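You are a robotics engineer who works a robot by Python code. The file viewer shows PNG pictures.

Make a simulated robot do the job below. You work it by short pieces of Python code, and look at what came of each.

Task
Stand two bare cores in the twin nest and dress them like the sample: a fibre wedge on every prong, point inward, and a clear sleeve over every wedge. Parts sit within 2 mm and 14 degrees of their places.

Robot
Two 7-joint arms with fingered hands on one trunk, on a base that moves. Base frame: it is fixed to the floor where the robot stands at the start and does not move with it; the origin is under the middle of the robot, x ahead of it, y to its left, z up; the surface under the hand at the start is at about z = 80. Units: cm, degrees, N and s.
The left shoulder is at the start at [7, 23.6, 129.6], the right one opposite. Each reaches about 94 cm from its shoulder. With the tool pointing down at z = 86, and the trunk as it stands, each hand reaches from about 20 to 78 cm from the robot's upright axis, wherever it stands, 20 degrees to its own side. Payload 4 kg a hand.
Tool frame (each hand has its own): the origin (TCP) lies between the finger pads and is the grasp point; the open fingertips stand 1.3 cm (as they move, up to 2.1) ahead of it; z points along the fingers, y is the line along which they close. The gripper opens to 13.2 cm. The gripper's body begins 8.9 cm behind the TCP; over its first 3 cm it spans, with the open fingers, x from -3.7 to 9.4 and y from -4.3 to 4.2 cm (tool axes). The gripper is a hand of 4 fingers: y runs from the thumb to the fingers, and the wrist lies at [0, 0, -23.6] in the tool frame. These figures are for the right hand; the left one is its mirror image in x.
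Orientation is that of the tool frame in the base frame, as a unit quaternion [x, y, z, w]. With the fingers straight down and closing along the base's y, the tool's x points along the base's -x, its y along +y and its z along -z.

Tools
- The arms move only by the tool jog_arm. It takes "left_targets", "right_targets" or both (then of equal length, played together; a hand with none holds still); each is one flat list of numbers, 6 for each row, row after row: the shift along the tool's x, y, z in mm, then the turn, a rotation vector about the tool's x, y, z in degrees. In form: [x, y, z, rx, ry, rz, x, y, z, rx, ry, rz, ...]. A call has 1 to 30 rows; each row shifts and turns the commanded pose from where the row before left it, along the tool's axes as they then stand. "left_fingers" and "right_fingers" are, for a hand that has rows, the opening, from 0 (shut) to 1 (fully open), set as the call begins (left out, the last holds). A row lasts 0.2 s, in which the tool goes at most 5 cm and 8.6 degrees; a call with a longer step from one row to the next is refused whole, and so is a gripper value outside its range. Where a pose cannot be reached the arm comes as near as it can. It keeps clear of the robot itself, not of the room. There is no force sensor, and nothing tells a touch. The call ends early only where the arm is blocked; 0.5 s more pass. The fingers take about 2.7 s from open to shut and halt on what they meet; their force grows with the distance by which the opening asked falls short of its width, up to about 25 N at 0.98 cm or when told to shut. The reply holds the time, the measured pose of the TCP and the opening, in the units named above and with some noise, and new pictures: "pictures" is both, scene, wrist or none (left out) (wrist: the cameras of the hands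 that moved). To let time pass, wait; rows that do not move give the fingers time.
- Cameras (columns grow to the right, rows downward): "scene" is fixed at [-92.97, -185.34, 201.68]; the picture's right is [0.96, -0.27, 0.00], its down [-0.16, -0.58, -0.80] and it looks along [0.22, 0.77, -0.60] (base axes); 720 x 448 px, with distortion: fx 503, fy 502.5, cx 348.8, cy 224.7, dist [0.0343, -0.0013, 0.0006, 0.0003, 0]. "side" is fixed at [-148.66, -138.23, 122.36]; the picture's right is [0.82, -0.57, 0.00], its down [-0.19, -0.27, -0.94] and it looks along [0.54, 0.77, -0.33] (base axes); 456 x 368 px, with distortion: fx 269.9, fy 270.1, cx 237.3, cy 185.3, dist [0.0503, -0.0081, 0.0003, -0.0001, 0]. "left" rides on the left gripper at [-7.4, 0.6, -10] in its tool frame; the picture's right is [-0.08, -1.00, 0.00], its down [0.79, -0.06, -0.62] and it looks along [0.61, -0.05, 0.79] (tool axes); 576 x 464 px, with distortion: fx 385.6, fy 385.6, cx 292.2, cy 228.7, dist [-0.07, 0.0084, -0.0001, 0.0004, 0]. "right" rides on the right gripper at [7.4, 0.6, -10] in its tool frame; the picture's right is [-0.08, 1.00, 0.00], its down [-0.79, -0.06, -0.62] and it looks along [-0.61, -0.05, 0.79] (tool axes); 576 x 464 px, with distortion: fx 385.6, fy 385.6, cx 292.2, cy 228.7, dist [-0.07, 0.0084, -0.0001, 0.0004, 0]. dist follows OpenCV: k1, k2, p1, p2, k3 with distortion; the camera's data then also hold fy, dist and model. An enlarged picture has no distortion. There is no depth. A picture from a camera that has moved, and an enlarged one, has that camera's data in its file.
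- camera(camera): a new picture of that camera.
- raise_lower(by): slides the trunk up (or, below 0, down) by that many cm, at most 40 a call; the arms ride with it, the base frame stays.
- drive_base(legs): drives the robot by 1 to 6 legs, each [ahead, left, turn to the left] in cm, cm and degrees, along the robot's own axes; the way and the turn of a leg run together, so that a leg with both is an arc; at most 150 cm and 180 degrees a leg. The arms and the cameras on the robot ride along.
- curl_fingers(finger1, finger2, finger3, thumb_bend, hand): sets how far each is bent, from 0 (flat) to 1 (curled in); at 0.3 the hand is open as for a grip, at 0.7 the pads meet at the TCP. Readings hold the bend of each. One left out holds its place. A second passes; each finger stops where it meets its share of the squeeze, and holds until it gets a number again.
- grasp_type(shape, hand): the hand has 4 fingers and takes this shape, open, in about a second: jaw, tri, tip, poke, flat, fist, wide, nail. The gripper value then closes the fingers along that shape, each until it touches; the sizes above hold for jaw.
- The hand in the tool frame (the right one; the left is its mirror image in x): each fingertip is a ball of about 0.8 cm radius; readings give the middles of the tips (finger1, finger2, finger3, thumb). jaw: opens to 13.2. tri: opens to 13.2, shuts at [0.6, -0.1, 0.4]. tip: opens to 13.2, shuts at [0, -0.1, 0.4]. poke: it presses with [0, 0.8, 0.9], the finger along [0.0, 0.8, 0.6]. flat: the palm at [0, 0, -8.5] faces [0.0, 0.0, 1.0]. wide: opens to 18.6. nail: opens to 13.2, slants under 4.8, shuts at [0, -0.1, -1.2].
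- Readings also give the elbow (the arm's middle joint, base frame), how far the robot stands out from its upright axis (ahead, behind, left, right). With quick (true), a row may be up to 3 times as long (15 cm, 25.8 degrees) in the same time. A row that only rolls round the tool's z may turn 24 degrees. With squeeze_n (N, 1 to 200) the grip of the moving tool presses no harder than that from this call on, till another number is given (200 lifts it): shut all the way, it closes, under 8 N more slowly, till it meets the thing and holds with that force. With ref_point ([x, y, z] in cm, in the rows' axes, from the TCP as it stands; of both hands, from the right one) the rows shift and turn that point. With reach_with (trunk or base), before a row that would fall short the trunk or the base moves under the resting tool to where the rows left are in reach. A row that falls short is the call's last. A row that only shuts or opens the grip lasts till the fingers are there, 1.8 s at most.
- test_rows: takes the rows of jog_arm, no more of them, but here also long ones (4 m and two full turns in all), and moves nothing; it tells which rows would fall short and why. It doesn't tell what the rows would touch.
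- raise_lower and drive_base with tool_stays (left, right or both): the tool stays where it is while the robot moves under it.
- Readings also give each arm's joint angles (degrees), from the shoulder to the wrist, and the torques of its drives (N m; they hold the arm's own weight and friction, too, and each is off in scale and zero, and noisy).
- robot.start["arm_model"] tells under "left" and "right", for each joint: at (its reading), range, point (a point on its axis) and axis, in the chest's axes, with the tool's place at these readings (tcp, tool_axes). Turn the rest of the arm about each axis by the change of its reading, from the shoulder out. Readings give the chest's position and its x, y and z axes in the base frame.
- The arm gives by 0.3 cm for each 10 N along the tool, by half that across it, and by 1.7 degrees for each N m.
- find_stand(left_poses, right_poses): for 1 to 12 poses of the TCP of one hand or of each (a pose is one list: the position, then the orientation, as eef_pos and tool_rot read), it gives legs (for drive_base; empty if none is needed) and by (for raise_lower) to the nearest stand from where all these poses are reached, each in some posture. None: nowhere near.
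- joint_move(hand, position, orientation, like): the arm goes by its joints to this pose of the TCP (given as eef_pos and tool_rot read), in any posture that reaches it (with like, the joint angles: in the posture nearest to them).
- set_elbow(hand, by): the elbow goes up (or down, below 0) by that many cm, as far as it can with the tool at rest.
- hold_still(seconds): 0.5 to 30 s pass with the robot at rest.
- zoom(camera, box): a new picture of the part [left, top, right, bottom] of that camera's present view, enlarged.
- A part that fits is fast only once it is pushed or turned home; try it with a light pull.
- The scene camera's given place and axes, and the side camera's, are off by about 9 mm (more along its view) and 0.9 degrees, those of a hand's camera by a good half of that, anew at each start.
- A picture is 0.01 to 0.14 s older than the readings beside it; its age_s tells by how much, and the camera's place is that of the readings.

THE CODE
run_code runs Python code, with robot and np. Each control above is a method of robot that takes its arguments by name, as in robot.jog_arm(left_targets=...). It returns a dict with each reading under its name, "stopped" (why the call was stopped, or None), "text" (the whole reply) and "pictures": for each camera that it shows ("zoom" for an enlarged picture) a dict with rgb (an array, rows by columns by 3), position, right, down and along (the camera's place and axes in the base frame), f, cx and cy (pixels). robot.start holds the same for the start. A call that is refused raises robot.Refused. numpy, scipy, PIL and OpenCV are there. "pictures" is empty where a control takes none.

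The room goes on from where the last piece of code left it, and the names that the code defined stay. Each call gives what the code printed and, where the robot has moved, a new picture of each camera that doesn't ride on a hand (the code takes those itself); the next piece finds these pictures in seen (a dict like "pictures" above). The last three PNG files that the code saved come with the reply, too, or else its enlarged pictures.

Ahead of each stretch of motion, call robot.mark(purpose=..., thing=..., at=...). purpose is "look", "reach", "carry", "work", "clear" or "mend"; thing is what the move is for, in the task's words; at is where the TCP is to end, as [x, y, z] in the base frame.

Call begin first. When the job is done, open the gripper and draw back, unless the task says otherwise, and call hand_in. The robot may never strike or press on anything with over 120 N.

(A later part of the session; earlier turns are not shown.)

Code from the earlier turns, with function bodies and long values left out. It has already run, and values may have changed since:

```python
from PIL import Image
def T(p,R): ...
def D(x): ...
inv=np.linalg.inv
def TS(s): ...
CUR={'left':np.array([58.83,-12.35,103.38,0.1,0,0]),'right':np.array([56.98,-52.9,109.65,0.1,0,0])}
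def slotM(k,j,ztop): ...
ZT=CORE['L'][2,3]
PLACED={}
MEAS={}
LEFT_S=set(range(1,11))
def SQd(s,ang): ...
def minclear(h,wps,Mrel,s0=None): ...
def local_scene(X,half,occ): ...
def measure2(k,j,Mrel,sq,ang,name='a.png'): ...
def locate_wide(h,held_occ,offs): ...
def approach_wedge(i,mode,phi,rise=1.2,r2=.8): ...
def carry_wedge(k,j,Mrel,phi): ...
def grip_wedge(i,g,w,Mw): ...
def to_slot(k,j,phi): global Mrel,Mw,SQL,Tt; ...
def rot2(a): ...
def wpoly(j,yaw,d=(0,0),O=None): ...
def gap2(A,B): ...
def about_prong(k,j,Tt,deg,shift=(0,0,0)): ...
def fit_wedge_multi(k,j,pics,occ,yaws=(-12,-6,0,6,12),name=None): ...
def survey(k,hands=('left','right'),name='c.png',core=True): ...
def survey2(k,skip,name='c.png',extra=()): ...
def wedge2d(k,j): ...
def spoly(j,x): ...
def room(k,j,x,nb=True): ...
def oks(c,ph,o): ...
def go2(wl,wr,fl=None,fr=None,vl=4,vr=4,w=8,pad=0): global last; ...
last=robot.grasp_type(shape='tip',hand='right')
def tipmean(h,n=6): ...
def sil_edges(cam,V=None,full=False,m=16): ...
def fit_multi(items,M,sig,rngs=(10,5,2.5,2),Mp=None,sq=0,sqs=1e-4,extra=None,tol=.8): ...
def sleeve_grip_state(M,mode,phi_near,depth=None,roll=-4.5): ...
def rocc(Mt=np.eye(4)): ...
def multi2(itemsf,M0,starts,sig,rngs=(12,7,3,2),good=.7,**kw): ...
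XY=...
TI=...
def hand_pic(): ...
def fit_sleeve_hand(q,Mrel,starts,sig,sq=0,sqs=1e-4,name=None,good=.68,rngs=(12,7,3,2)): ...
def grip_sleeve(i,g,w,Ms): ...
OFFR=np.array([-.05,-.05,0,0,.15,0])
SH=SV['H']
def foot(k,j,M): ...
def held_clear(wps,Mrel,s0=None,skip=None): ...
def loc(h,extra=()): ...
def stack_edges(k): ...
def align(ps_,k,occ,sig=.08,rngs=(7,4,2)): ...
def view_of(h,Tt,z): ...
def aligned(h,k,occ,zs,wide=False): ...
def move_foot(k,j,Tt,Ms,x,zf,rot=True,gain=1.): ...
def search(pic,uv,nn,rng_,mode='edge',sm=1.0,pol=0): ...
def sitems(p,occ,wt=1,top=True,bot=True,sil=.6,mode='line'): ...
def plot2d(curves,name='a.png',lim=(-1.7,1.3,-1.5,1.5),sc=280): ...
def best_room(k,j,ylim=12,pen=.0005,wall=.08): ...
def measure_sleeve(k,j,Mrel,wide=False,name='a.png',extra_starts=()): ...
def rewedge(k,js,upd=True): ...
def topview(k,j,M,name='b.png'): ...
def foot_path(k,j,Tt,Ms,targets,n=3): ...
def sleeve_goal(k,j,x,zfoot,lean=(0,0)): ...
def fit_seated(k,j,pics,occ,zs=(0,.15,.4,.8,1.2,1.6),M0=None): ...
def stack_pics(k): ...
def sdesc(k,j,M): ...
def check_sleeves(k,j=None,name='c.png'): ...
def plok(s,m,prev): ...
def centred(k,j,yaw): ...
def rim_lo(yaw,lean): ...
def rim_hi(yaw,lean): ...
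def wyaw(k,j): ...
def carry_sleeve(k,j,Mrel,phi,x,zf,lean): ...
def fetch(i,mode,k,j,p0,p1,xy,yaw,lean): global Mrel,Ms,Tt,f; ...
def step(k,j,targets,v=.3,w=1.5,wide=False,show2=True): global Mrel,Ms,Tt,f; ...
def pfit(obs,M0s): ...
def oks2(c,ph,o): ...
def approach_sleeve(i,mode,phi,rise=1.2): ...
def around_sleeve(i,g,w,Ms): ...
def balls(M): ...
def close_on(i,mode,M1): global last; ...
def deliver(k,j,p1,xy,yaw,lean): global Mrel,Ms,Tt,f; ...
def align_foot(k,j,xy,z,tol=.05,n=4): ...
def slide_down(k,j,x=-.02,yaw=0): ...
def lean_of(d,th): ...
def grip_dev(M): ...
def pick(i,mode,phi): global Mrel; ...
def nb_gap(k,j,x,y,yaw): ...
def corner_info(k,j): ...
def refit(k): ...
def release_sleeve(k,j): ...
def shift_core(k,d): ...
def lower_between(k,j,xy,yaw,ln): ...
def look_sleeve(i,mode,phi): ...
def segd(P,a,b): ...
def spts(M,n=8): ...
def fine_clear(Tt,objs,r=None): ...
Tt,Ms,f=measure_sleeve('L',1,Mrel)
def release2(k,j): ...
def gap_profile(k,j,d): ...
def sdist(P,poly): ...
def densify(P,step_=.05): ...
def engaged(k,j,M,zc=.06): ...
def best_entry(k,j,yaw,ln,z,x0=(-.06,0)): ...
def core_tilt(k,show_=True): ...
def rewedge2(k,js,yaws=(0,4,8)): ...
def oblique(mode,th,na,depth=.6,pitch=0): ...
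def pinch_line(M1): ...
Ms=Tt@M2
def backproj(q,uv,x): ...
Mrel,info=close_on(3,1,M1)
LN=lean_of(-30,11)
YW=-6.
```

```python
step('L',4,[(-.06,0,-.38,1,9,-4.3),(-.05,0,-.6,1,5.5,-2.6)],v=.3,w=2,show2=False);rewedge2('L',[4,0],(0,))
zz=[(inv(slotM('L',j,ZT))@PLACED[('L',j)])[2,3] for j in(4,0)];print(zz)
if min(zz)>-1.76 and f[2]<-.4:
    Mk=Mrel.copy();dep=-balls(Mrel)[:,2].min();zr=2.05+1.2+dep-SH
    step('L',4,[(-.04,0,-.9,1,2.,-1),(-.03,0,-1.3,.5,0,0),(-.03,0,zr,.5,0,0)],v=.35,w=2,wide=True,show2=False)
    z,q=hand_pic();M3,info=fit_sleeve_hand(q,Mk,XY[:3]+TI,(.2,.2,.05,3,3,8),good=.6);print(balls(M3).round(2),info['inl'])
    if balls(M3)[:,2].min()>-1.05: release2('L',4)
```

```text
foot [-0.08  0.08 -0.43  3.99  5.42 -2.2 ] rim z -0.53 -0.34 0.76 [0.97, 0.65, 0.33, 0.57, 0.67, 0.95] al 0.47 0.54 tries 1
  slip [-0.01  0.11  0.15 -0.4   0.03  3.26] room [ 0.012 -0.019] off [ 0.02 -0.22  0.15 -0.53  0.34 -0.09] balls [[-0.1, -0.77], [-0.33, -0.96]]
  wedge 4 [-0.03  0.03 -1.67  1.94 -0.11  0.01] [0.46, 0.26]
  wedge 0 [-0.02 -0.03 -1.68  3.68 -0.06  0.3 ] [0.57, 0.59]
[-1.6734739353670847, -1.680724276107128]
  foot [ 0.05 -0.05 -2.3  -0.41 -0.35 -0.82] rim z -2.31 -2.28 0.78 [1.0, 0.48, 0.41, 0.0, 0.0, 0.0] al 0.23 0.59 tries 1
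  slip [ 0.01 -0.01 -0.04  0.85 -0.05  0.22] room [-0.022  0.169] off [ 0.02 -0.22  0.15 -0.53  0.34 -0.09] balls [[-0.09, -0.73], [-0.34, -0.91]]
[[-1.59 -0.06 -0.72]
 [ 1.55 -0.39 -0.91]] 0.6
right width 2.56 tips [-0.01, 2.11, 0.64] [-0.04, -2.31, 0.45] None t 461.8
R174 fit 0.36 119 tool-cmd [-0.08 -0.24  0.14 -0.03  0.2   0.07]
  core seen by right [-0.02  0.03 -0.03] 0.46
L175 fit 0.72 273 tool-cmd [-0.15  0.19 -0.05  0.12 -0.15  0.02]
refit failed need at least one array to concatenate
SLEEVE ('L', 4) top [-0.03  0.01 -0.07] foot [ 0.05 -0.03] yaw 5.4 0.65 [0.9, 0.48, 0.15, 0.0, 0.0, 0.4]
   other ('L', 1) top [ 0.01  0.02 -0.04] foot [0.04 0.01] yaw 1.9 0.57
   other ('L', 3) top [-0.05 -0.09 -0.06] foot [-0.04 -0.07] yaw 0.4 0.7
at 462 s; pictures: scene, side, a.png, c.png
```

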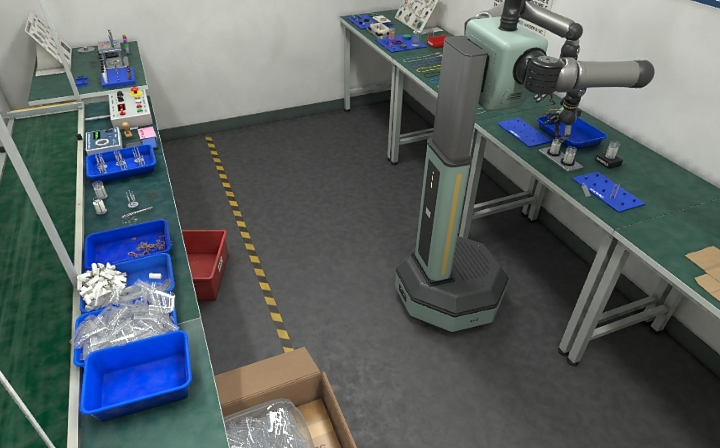

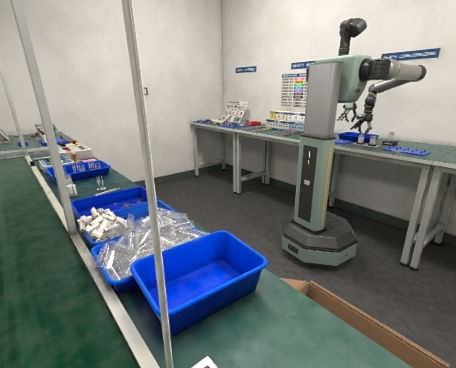

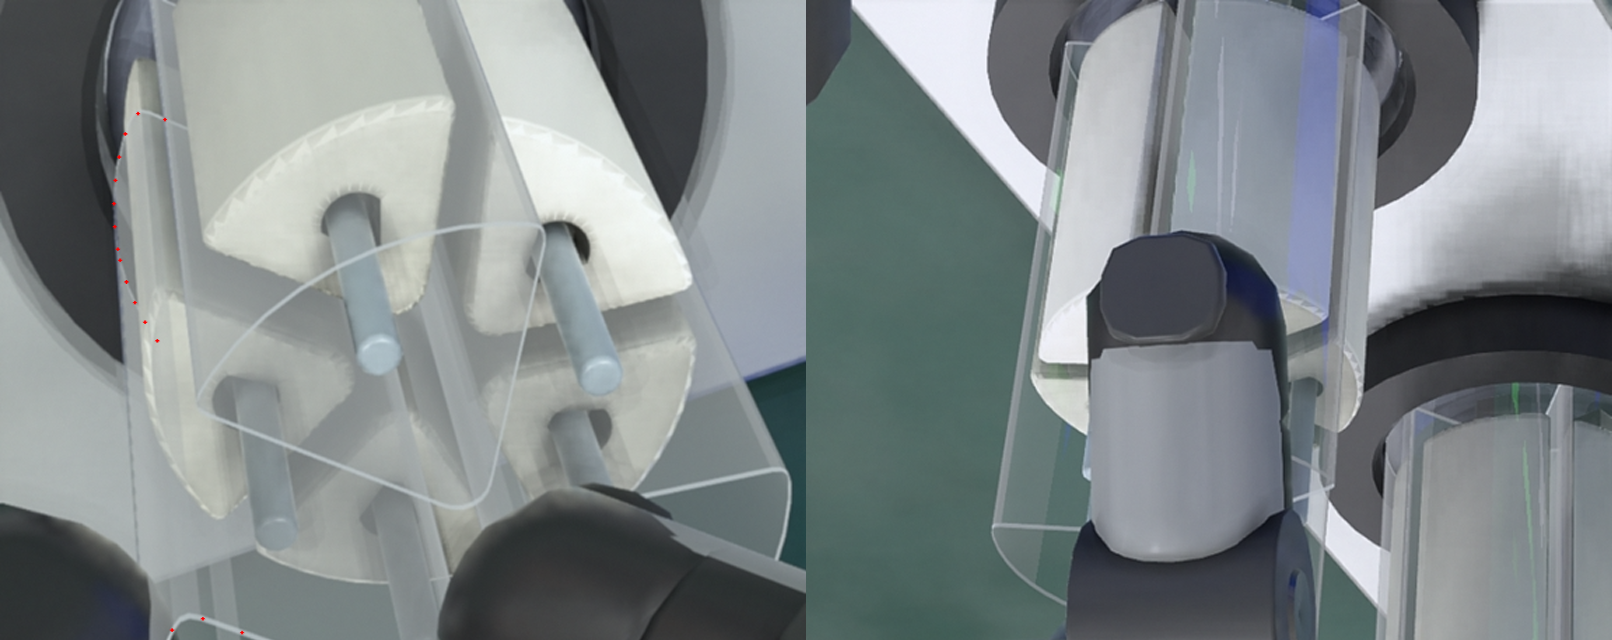

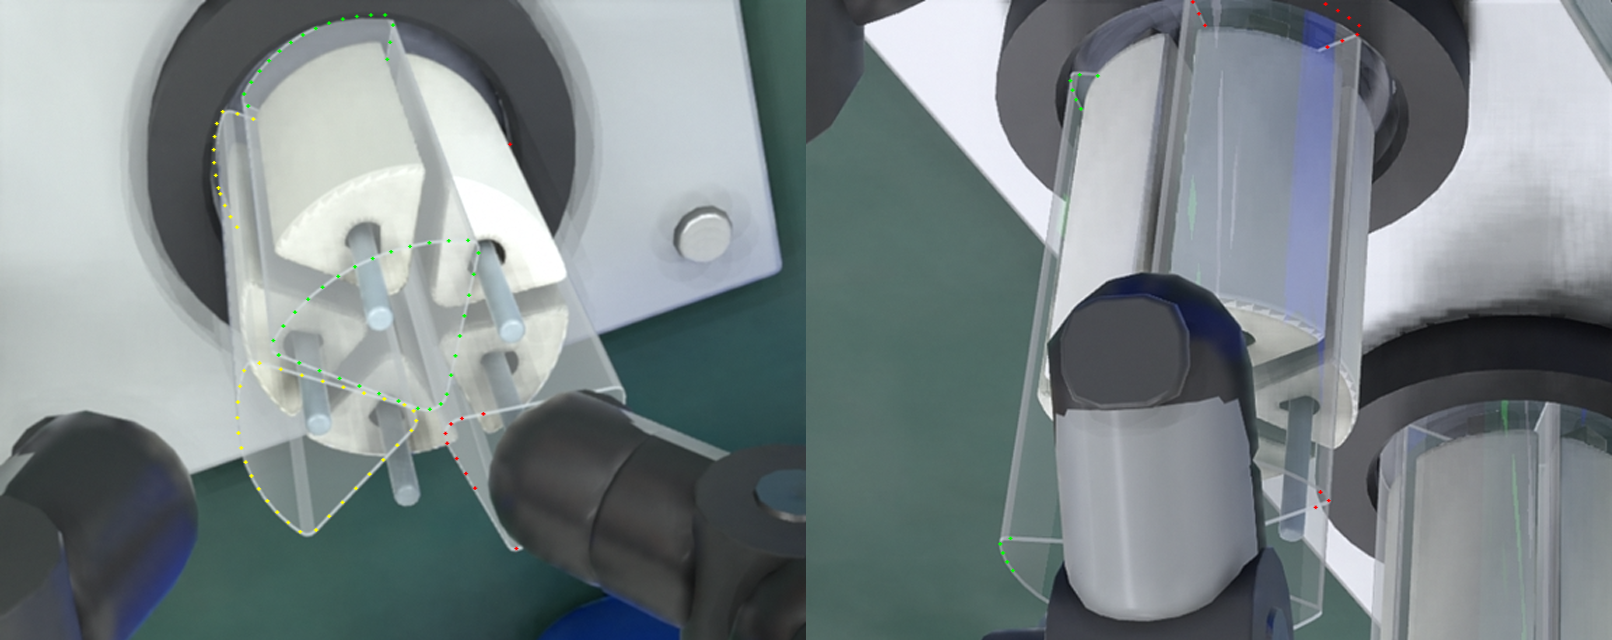

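```python
LEFT_S.discard(3);print(LEFT_S)
pick(4,0,86)
Tt4=TS(CUR['right']+OFFR);P4=[view_of('right',Tt4,robot.camera(camera='right')['pictures']['right'])];Image.fromarray(P4[0]['rgb']).save('a.png')
```

```text
{4}
clear (0.82, 's4', 1, [56.9, -54.7, 89.7, -3.7]) every row is in reach
right cmd [ 56.93 -54.82  89.63  -3.72  -4.65   0.  ] read-cmd [ 0.   -0.04  0.22  0.06 -0.27  0.16] w 2.6 j [91.7, 64.8, -113.4, 106.9, -65.4, -2.0, 44.5] t 465.6
sleeve 4 [ 0.13  0.12 -0.1  -0.11  0.31 -0.01] 0.83
clear (9, None)
before closing [ 0.   -0.03  0.04] {'inl': 0.71, 'per': [(0.92, 62), (0.63, 62), (0.44, 32)], 'sq': 0.0}
  pinch line: lateral [-0.   -0.01] depth 0.55 radial 0.02
right width 1.15 tips [0.03, 1.49, 0.64] [0.03, -1.72, 0.41] None t 468.0
in hand [ 0.08 -0.04  0.09  0.05  0.41 -0.33] 0.73 balls [[1.47, 0.05, -0.71], [-1.75, 0.02, -0.76]]
then    [-0.    0.01  0.01 -0.01 -0.01 -0.  ] 0.72 balls [[1.47, 0.04, -0.71], [-1.75, 0.02, -0.77]] 1.15
dev (1.5, 0.5)
at 468 s; pictures: scene, side, b.png, a.png
```

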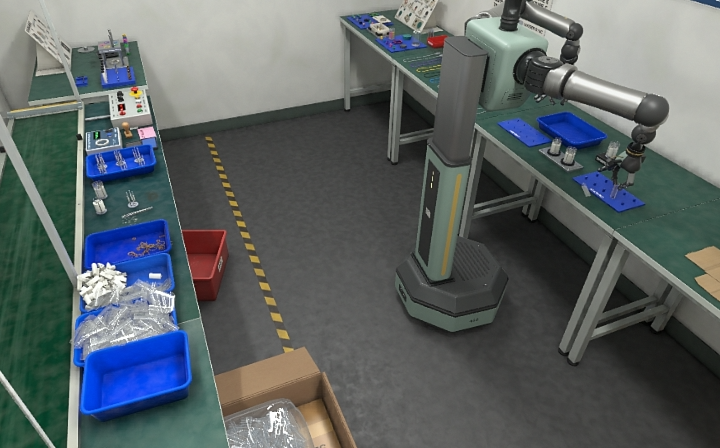

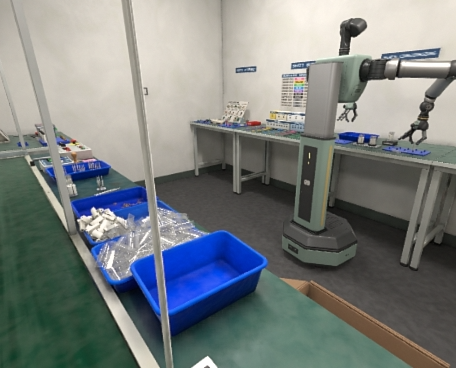

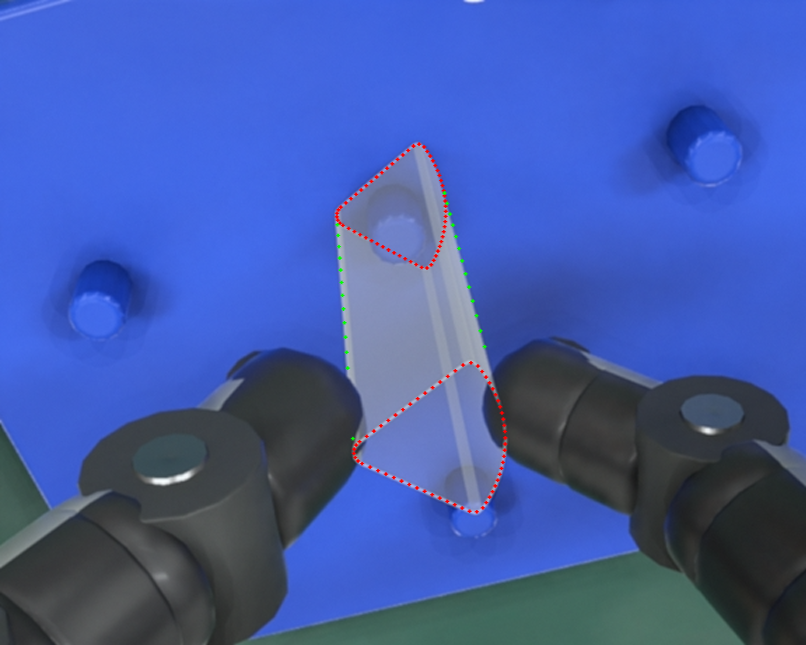

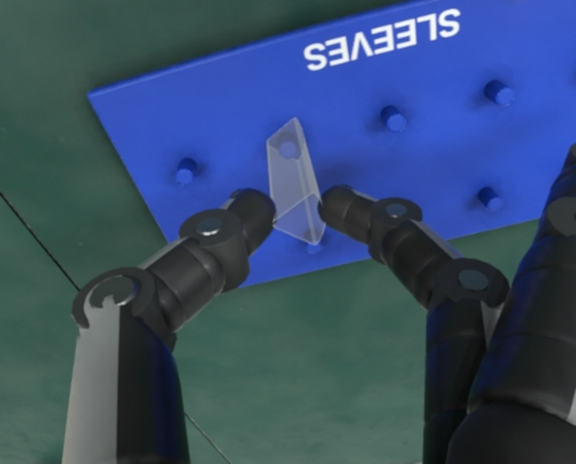

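```python
YW=2.5;LN=(10.,0.)
print(wyaw('L',2),[(x,y,nb_gap('L',2,x,y,YW)) for x in(.42,) for y in(-.12,-.08,-.04,0)])
deliver('L',2,122,(.48,-.06),YW,LN);print(grip_dev(Mrel),last['right_fingertips'])
```

```text
4.39 [(0.42, -0.12, [0.16, 0.26]), (0.42, -0.08, [0.2, 0.23]), (0.42, -0.04, [0.23, 0.2]), (0.42, 0, [0.26, 0.17])]
clear (1.1, 'coreL', [53.4, -18.4, 96.0, 34.0, 4.8, 0.5]) (5.53, 'coreL', 0, [53.2, -16.3, 95.5, 34.0]) every row is in reach
right cmd [ 53.1  -15.64  95.35  34.02   4.77   0.53] read-cmd [ 0.16 -0.15  0.19 -0.02 -0.01 -0.04] w 1.14 j [101.2, -0.8, -111.9, 103.1, -70.8, 4.4, 68.6] t 473.4
  foot [ 0.23 -0.09  2.86  1.74  9.92  0.11] rim z 2.72 3.03 0.62 [0.92, 0.68, 0.47, 0.48, 0.64, 0.42] al 0.37 0.56 tries 1
  slip [ 0.01  0.01  0.03 -0.14 -0.1  -0.29] room [-0.115] off [ 0.11 -0.27  0.14 -0.46  0.17 -0.06] balls [[0.07, -0.75], [0.03, -0.8]]
(1.0, 0.3) [[2.29, 8.78, -0.2], [0.03, 1.49, 0.64], [-2.28, 9.55, -0.64], [0.03, -1.72, 0.41]]
at 473 s; pictures: scene, side, a.png
```

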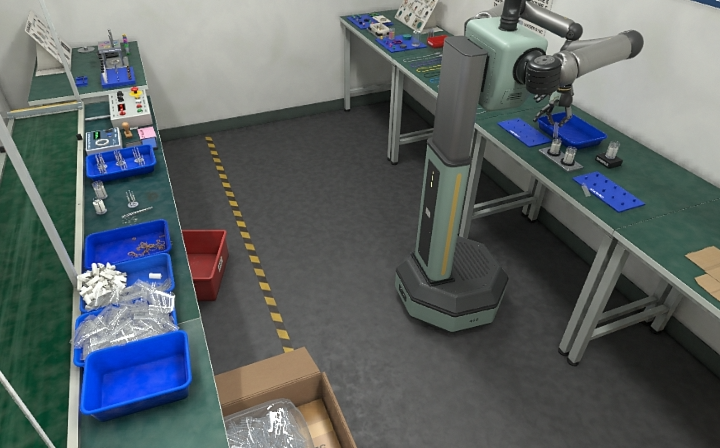

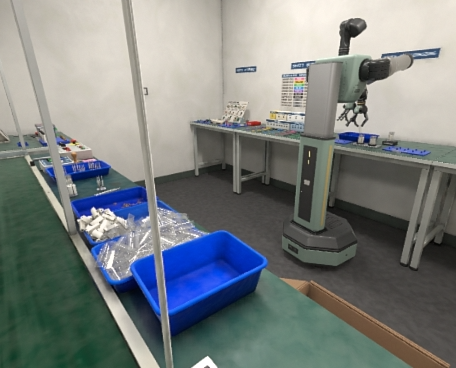

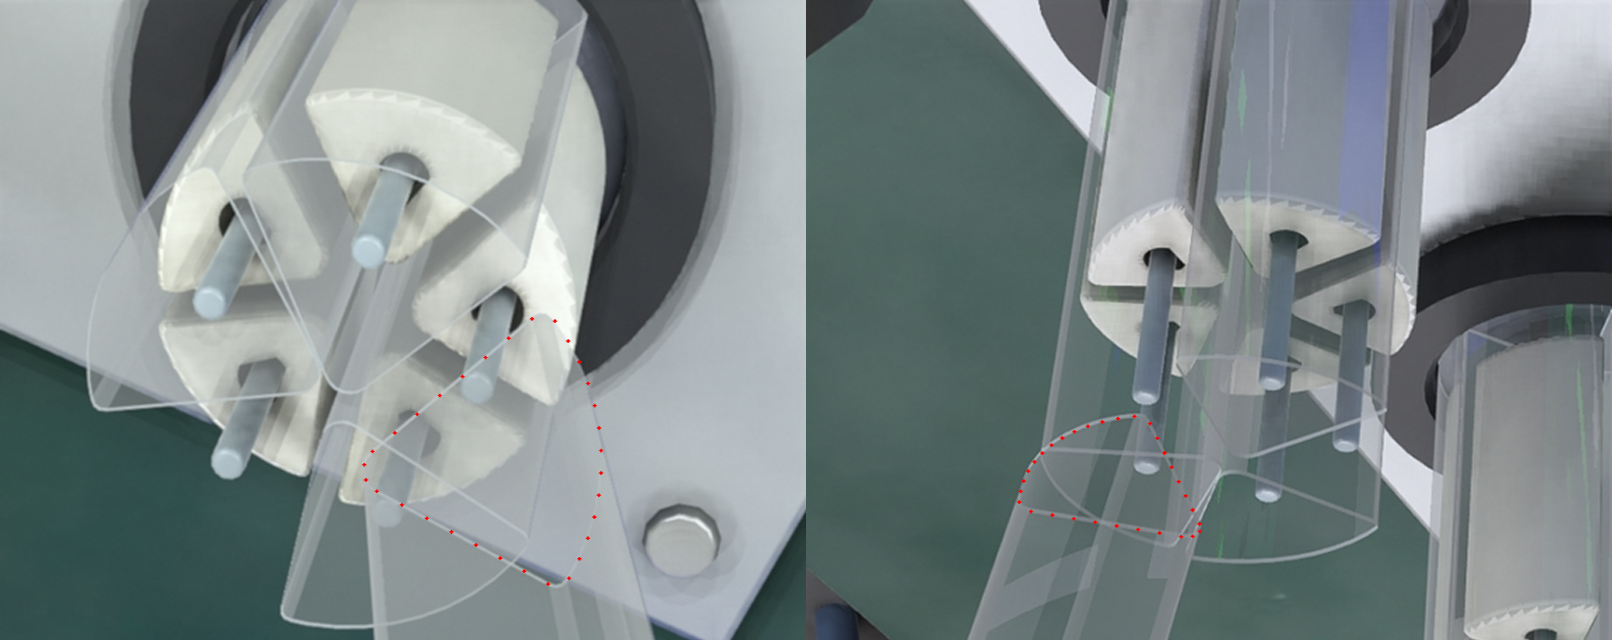

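```python
rewedge2('L',[2,4,0,1,3],(0,));keepM=dict(MEAS);check_sleeves('L');MEAS.update(keepM)
ys=np.arange(-.16,.06,.02);gs=[min(nb_gap('L',2,.42,y,YW)) for y in ys];Y0=ys[int(np.argmax(gs))];print(Y0,max(gs))
step('L',2,[(.43,Y0,2.6,YW,*LN),(.43,Y0,2.33,YW,*LN)],v=.3,w=2);print(nb_gap('L',2,f[0],f[1],f[3]))
```

```text
wedge 2 [ 0.   -0.03 -1.68  3.45  0.15 -0.12] [0.51, 0.51]
  wedge 4 [ 0.03 -0.01 -1.68  5.64 -0.13  0.9 ] [0.54, 0.61]
  wedge 0 [-0.02 -0.02 -1.68  3.16  0.02  0.33] [0.68, 0.72]
  wedge 1 [ 0.07  0.   -1.69  2.04  1.18  0.77] [0.42, 0.54]
  wedge 3 [ 0.01 -0.05 -1.7   2.64  0.36 -0.16] [0.54, 0.55]
   other ('L', 1) top [ 0.01 -0.   -0.06] foot [0.02 0.01] yaw 1.6 0.64
   other ('L', 3) top [-0.07 -0.09 -0.05] foot [-0.04 -0.08] yaw 0.6 0.71
   other ('L', 4) top [-0.04  0.01 -0.04] foot [ 0.09 -0.07] yaw 5.5 0.57
-0.08000000000000004 0.22
  foot [ 0.46  0.    2.33  2.77  9.71 -0.11] rim z 2.19 2.49 0.61 [0.97, 0.73, 0.59, 0.42, 0.32, 0.44] al 0.53 0.65 tries 1
  slip [-0.   -0.01 -0.01  0.01 -0.    0.03] room [-0.243] off [ 0.05 -0.31  0.15 -0.24 -0.13  0.06] balls [[0.08, -0.74], [0.04, -0.79]]
[0.3, 0.18]
at 475 s; pictures: scene, side, c.png, a.png, b.png
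```

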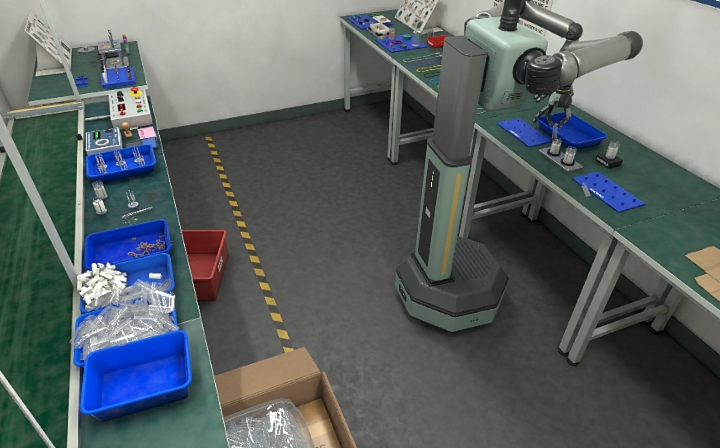

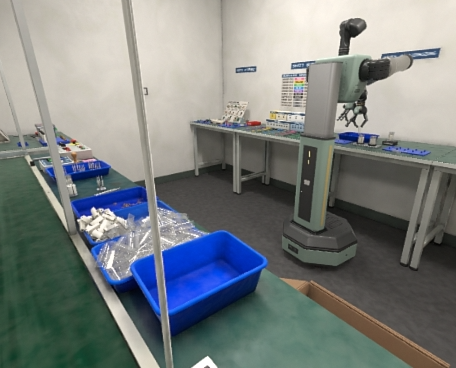

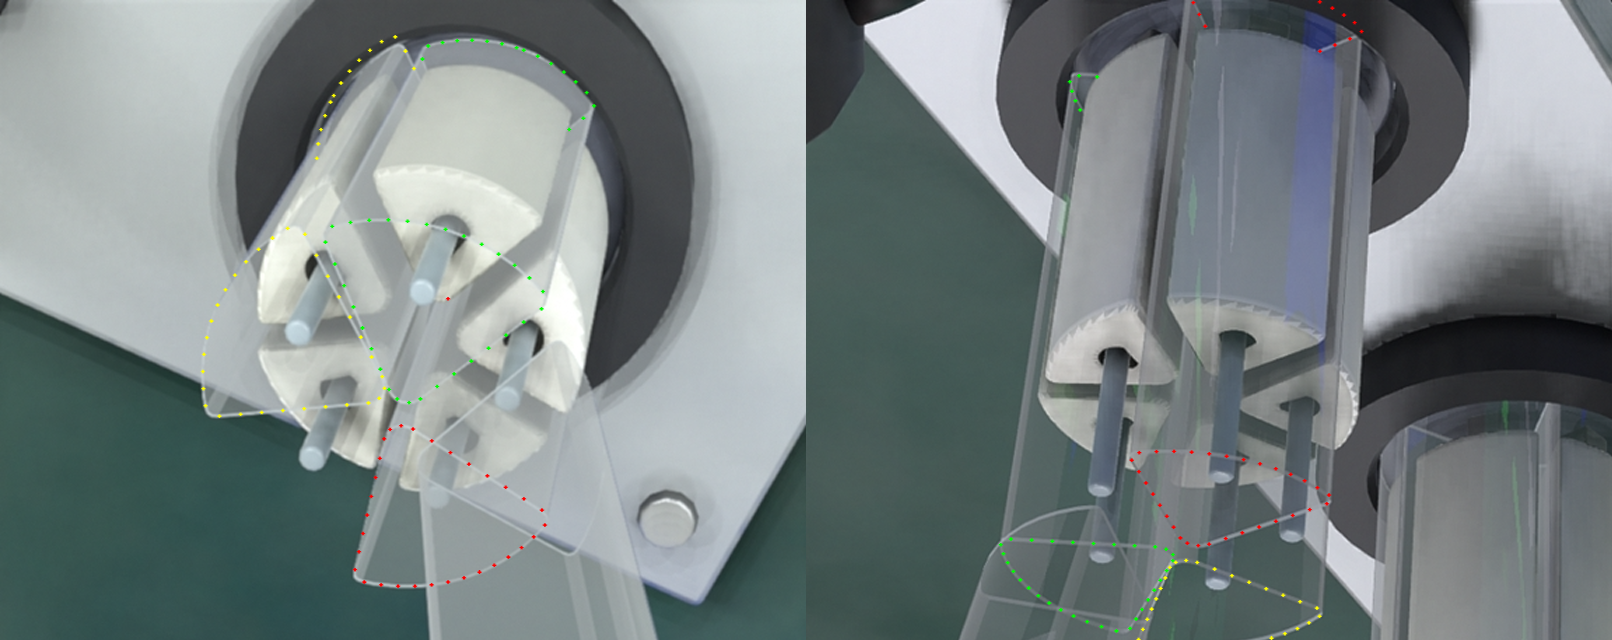

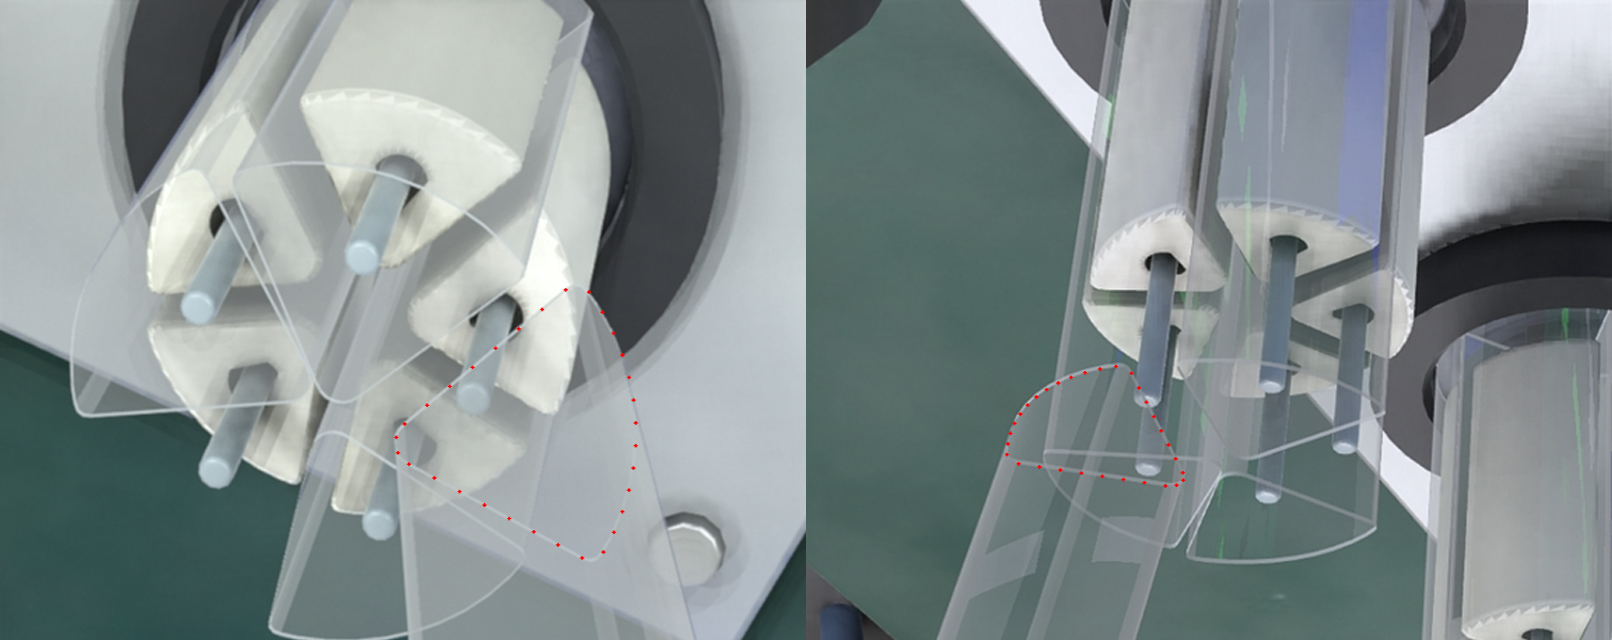

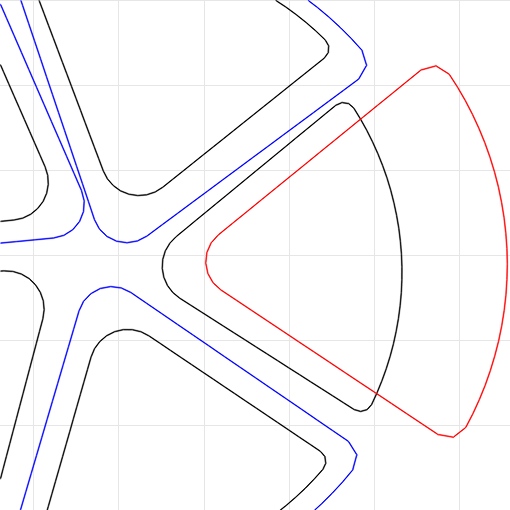

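```python
step('L',2,[(.44,-.05,1.85,YW,*LN),(.33,-.05,1.6,YW,*LN)],v=.3,w=2,show2=False)
assert abs(MEAS['slip'][2])<.12 and f[2]<1.8
YW=3.;C0,mg=centred('L',2,YW);print(C0,mg)
step('L',2,[(.12,C0[1],1.0,YW,*LN),(C0[0]+.05,C0[1],.36,YW,*LN)],v=.3,w=2);rewedge2('L',[2],(0,));corner_info('L',2);print(last['right_fingertips'])
```

```text
foot [ 0.28 -0.08  1.52  2.13 10.1   0.08] rim z 1.37 1.69 0.66 [0.98, 0.77, 0.5, 0.52, 0.68, 0.36] al 0.5 0.63 tries 1
  slip [ 0.   -0.01 -0.02  0.04 -0.   -0.09] room [-0.111] off [ 0.08 -0.33  0.08 -0.49 -0.02 -0.1 ] balls [[0.09, -0.72], [0.05, -0.77]]
[-0.034 -0.031] [0.135]
  foot [ 0.03 -0.03  0.38  2.82 10.14 -0.06] rim z 0.23 0.55 0.59 [0.98, 0.77, 0.73, 0.5, 0.12, 0.22] al 0.48 0.61 tries 6
  slip [ 0.   -0.01 -0.01  0.03  0.    0.02] room [0.09] off [ 0.06 -0.31  0.11 -0.7   0.12 -0.09] balls [[0.1, -0.72], [0.06, -0.77]]
  wedge 2 [ 0.   -0.02 -1.67  3.36  0.03  0.15] [0.57, 0.59]
   {'arc': (0.19, 0.24), 'arcP': (0.2, 0.29), 'flatPc': (0.1, 0.34), 'flatPa': (0.1, 0.53), 'apex': (0.17, 0.55), 'flatMa': (0.1, 0.52), 'flatMc': (0.11, 0.32), 'arcM': (0.19, 0.27)}
[[2.29, 8.78, -0.2], [0.03, 1.49, 0.64], [-2.28, 9.55, -0.64], [0.03, -1.72, 0.41]]
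at 477 s; pictures: scene, side, a.png, b.png
```

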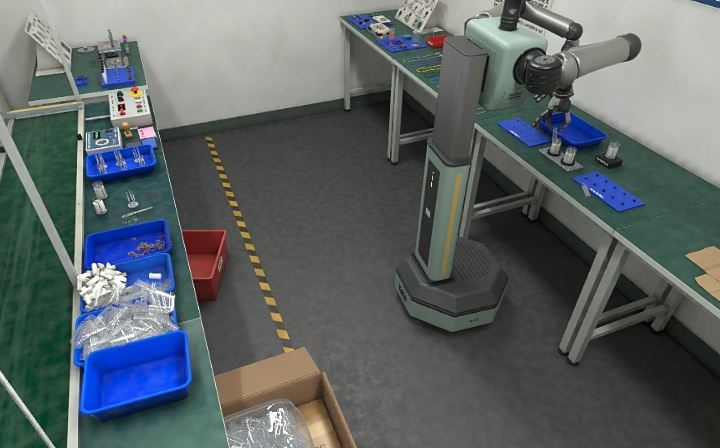

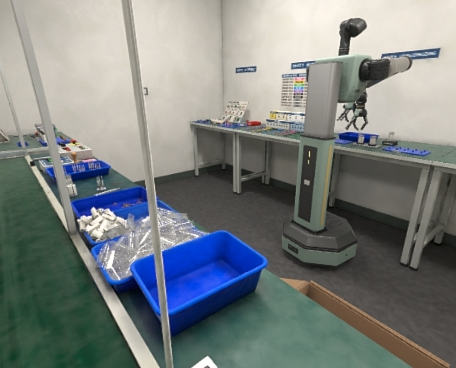

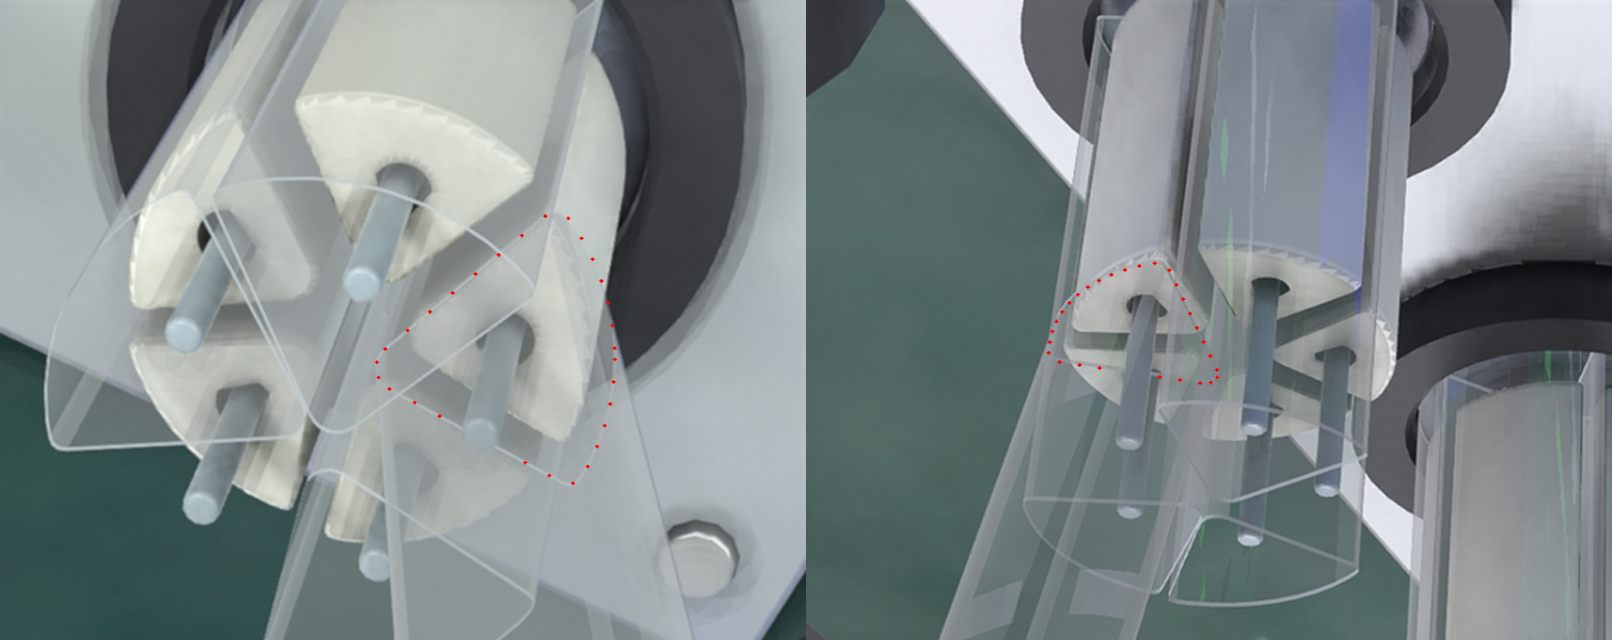

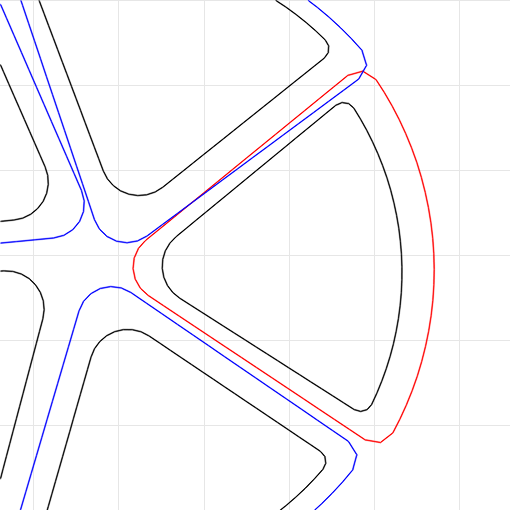

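```python
step('L',2,[(-.015,-.025,.16,3.2,*LN),(-.07,-.025,.10,3.2,*LN),(-.07,-.025,-.02,3.2,*LN)],v=.3,w=2)
rewedge2('L',[2],(0,));corner_info('L',2)
```

```text
foot [-0.06  0.05 -0.09  3.62  9.9   0.1 ] rim z -0.23 0.08 0.69 [0.97, 0.84, 0.41, 0.84, 0.6, 0.24] al 0.37 0.53 tries 1
  slip [ 0.   -0.02 -0.02 -0.13 -0.    0.03] room [0.082] off [-0.03 -0.35  0.06 -0.32  0.03  0.  ] balls [[0.11, -0.69], [0.07, -0.74]]
  wedge 2 [-0.02  0.02 -1.68  2.94  0.03  0.47] [0.53, 0.57]
   {'arc': (0.12, -0.23), 'arcP': (0.14, -0.18), 'flatPc': (0.17, -0.13), 'flatPa': (0.16, 0.05), 'apex': (0.24, 0.08), 'flatMa': (0.12, 0.05), 'flatMc': (0.11, -0.15), 'arcM': (0.13, -0.2)}
at 479 s; pictures: scene, side, a.png, b.png
```

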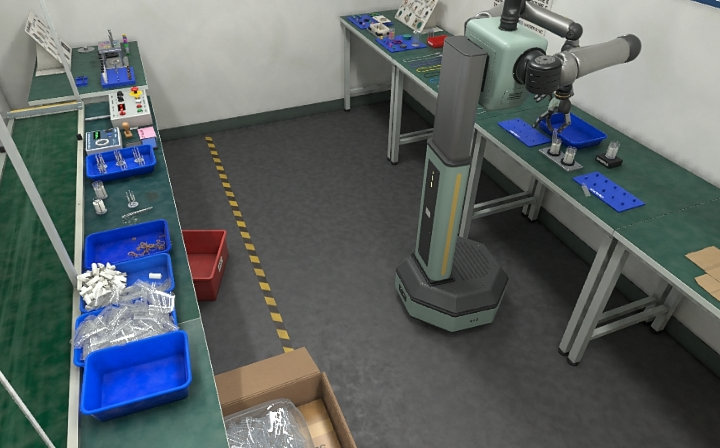

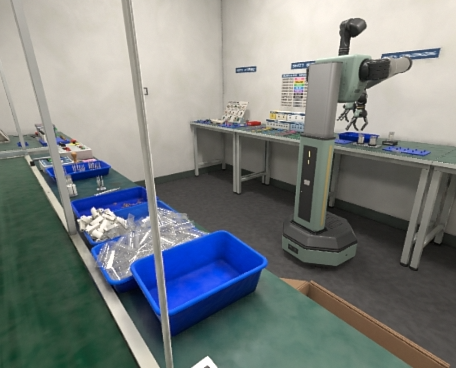

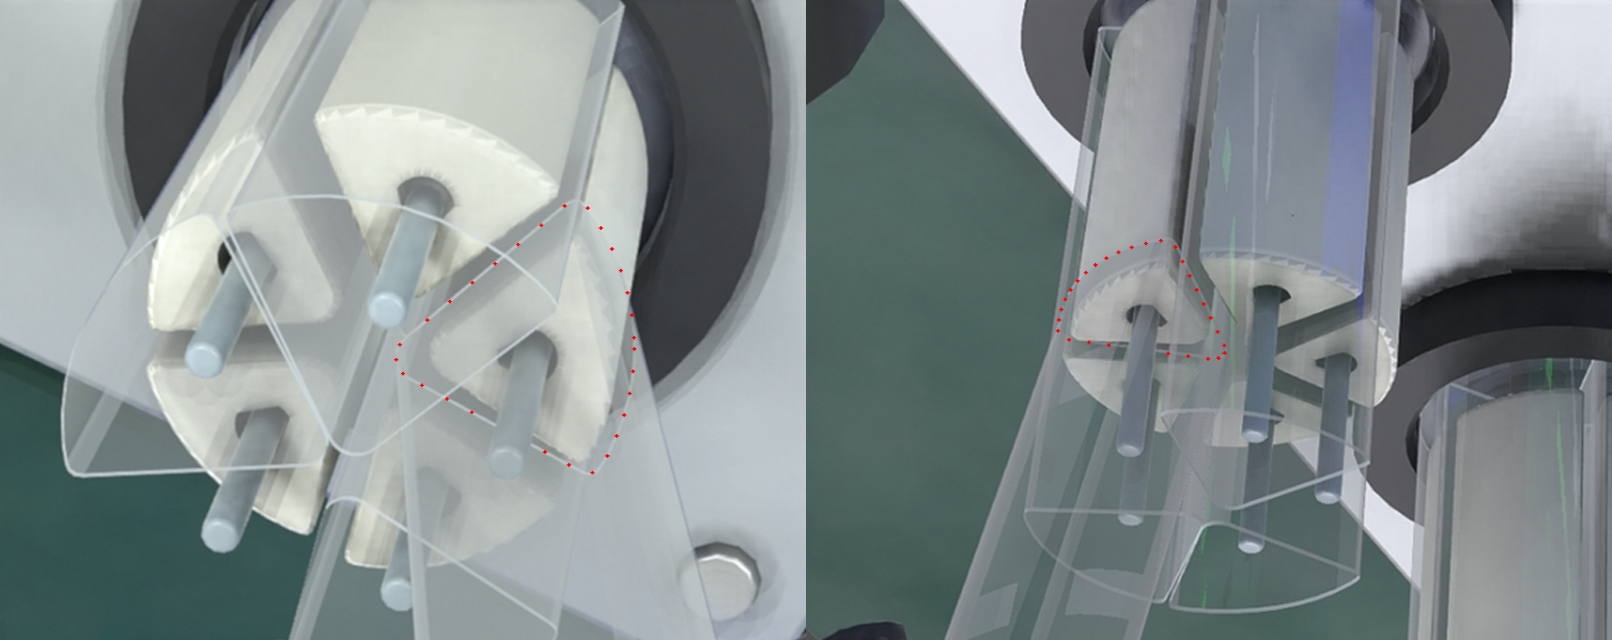

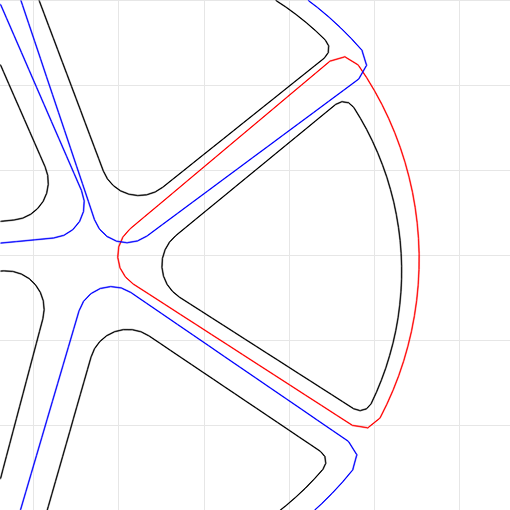

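```python
step('L',2,[(-.07,.02,-.28,3,9,0),(-.06,0,-.52,2.6,6,0)],v=.3,w=2,show2=False);rewedge2('L',[2],(0,))
zz=(inv(slotM('L',2,ZT))@PLACED[('L',2)])[2,3];print(zz)
if zz>-1.76 and f[2]<-.36:
    Mk=Mrel.copy();dep=-balls(Mrel)[:,2].min();zr=2.05+1.2+dep-SH
    step('L',2,[(-.04,-.02,-.85,2,2.2,0),(-.03,-.03,-1.3,1.5,0,0),(-.03,-.03,zr,1.5,0,0)],v=.35,w=2,wide=True,show2=False)
    z,q=hand_pic();M3,info=fit_sleeve_hand(q,Mk,XY[:3]+TI,(.2,.2,.05,3,3,8),good=.6);print(balls(M3).round(2),info['inl'])
    if balls(M3)[:,2].min()>-1.05: release2('L',2)
```

```text
foot [ 0.01 -0.03 -0.44  1.96  5.65 -0.98] rim z -0.52 -0.34 0.57 [1.0, 0.64, 0.64, 0.31, 0.23, 0.44] al 0.29 0.48 tries 1
  slip [-0.01 -0.01  0.04  1.1  -0.2  -0.52] room [0.049] off [-0.03 -0.35  0.06 -0.32  0.03  0.  ] balls [[0.13, -0.74], [0.06, -0.78]]
  wedge 2 [ 0.08 -0.   -1.66  2.8   1.18 -0.24] [0.58, 0.4]
-1.6614846072154847
  foot [-0.35 -0.01 -2.47 -0.12  2.16  1.1 ] rim z -2.51 -2.43 0.54 [0.69, 0.0, 0.2, 0.61, 0.14, 0.25] al 0.3 0.49 tries 16
  slip [ 0.    0.11  0.11 -1.08  2.17 -1.51] room [-0.252] off [-0.03 -0.35  0.06 -0.32  0.03  0.  ] balls [[0.07, -0.8], [-0.08, -0.96]]
[[ 1.45  0.13 -0.73]
 [-1.76  0.05 -0.71]] 0.49
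right width 2.83 tips [-0.03, 2.17, 0.45] [-0.03, -2.43, 0.46] None t 486.6
R176 fit 0.4 124 tool-cmd [-0.05 -0.37  0.17  0.03 -0.12 -0.06]
  core seen by right [-0.01  0.01 -0.03] 0.54
L177 fit 0.7 264 tool-cmd [-0.16  0.2  -0.07  0.14 -0.15  0.04]
  core seen by left [-0.06 -0.03 -0.03] 0.76
  core [0.   0.   0.   0.11] [0.54, 0.71]
('L', 0) [-0.02 -0.01 -1.68  3.62 -0.06  0.59] [0.49, 0.85] 85
('L', 1) [ 0.06 -0.   -1.68  3.01  0.29 -0.12] [0.49, 0.63] 86
('L', 2) [ 0.05  0.   -1.68  3.74  0.09  0.14] [0.31, 0.58] 71
('L', 3) [ 0.06  0.   -1.69  0.08  0.28  0.28] [0.6, 0.72] 103
('L', 4) [ 0.03 -0.01 -1.66  2.81 -0.34  1.02] [0.45, 0.52] 58
SLEEVE ('L', 2) top [ 0.   -0.05 -0.07] foot [0.   0.02] yaw 1.6 0.64 [0.87, 0.24, 0.48, 0.69, 0.38, 0.64]
   other ('L', 1) top [ 0.01 -0.04 -0.06] foot [-0.02  0.  ] yaw 1.5 0.69
   other ('L', 3) top [ 0.    0.02 -0.06] foot [ 0.05 -0.  ] yaw 1.6 0.69
   other ('L', 4) top [-0.01  0.02 -0.05] foot [ 0.03 -0.02] yaw 5.6 0.66
at 487 s; pictures: scene, side, a.png, c.png
```

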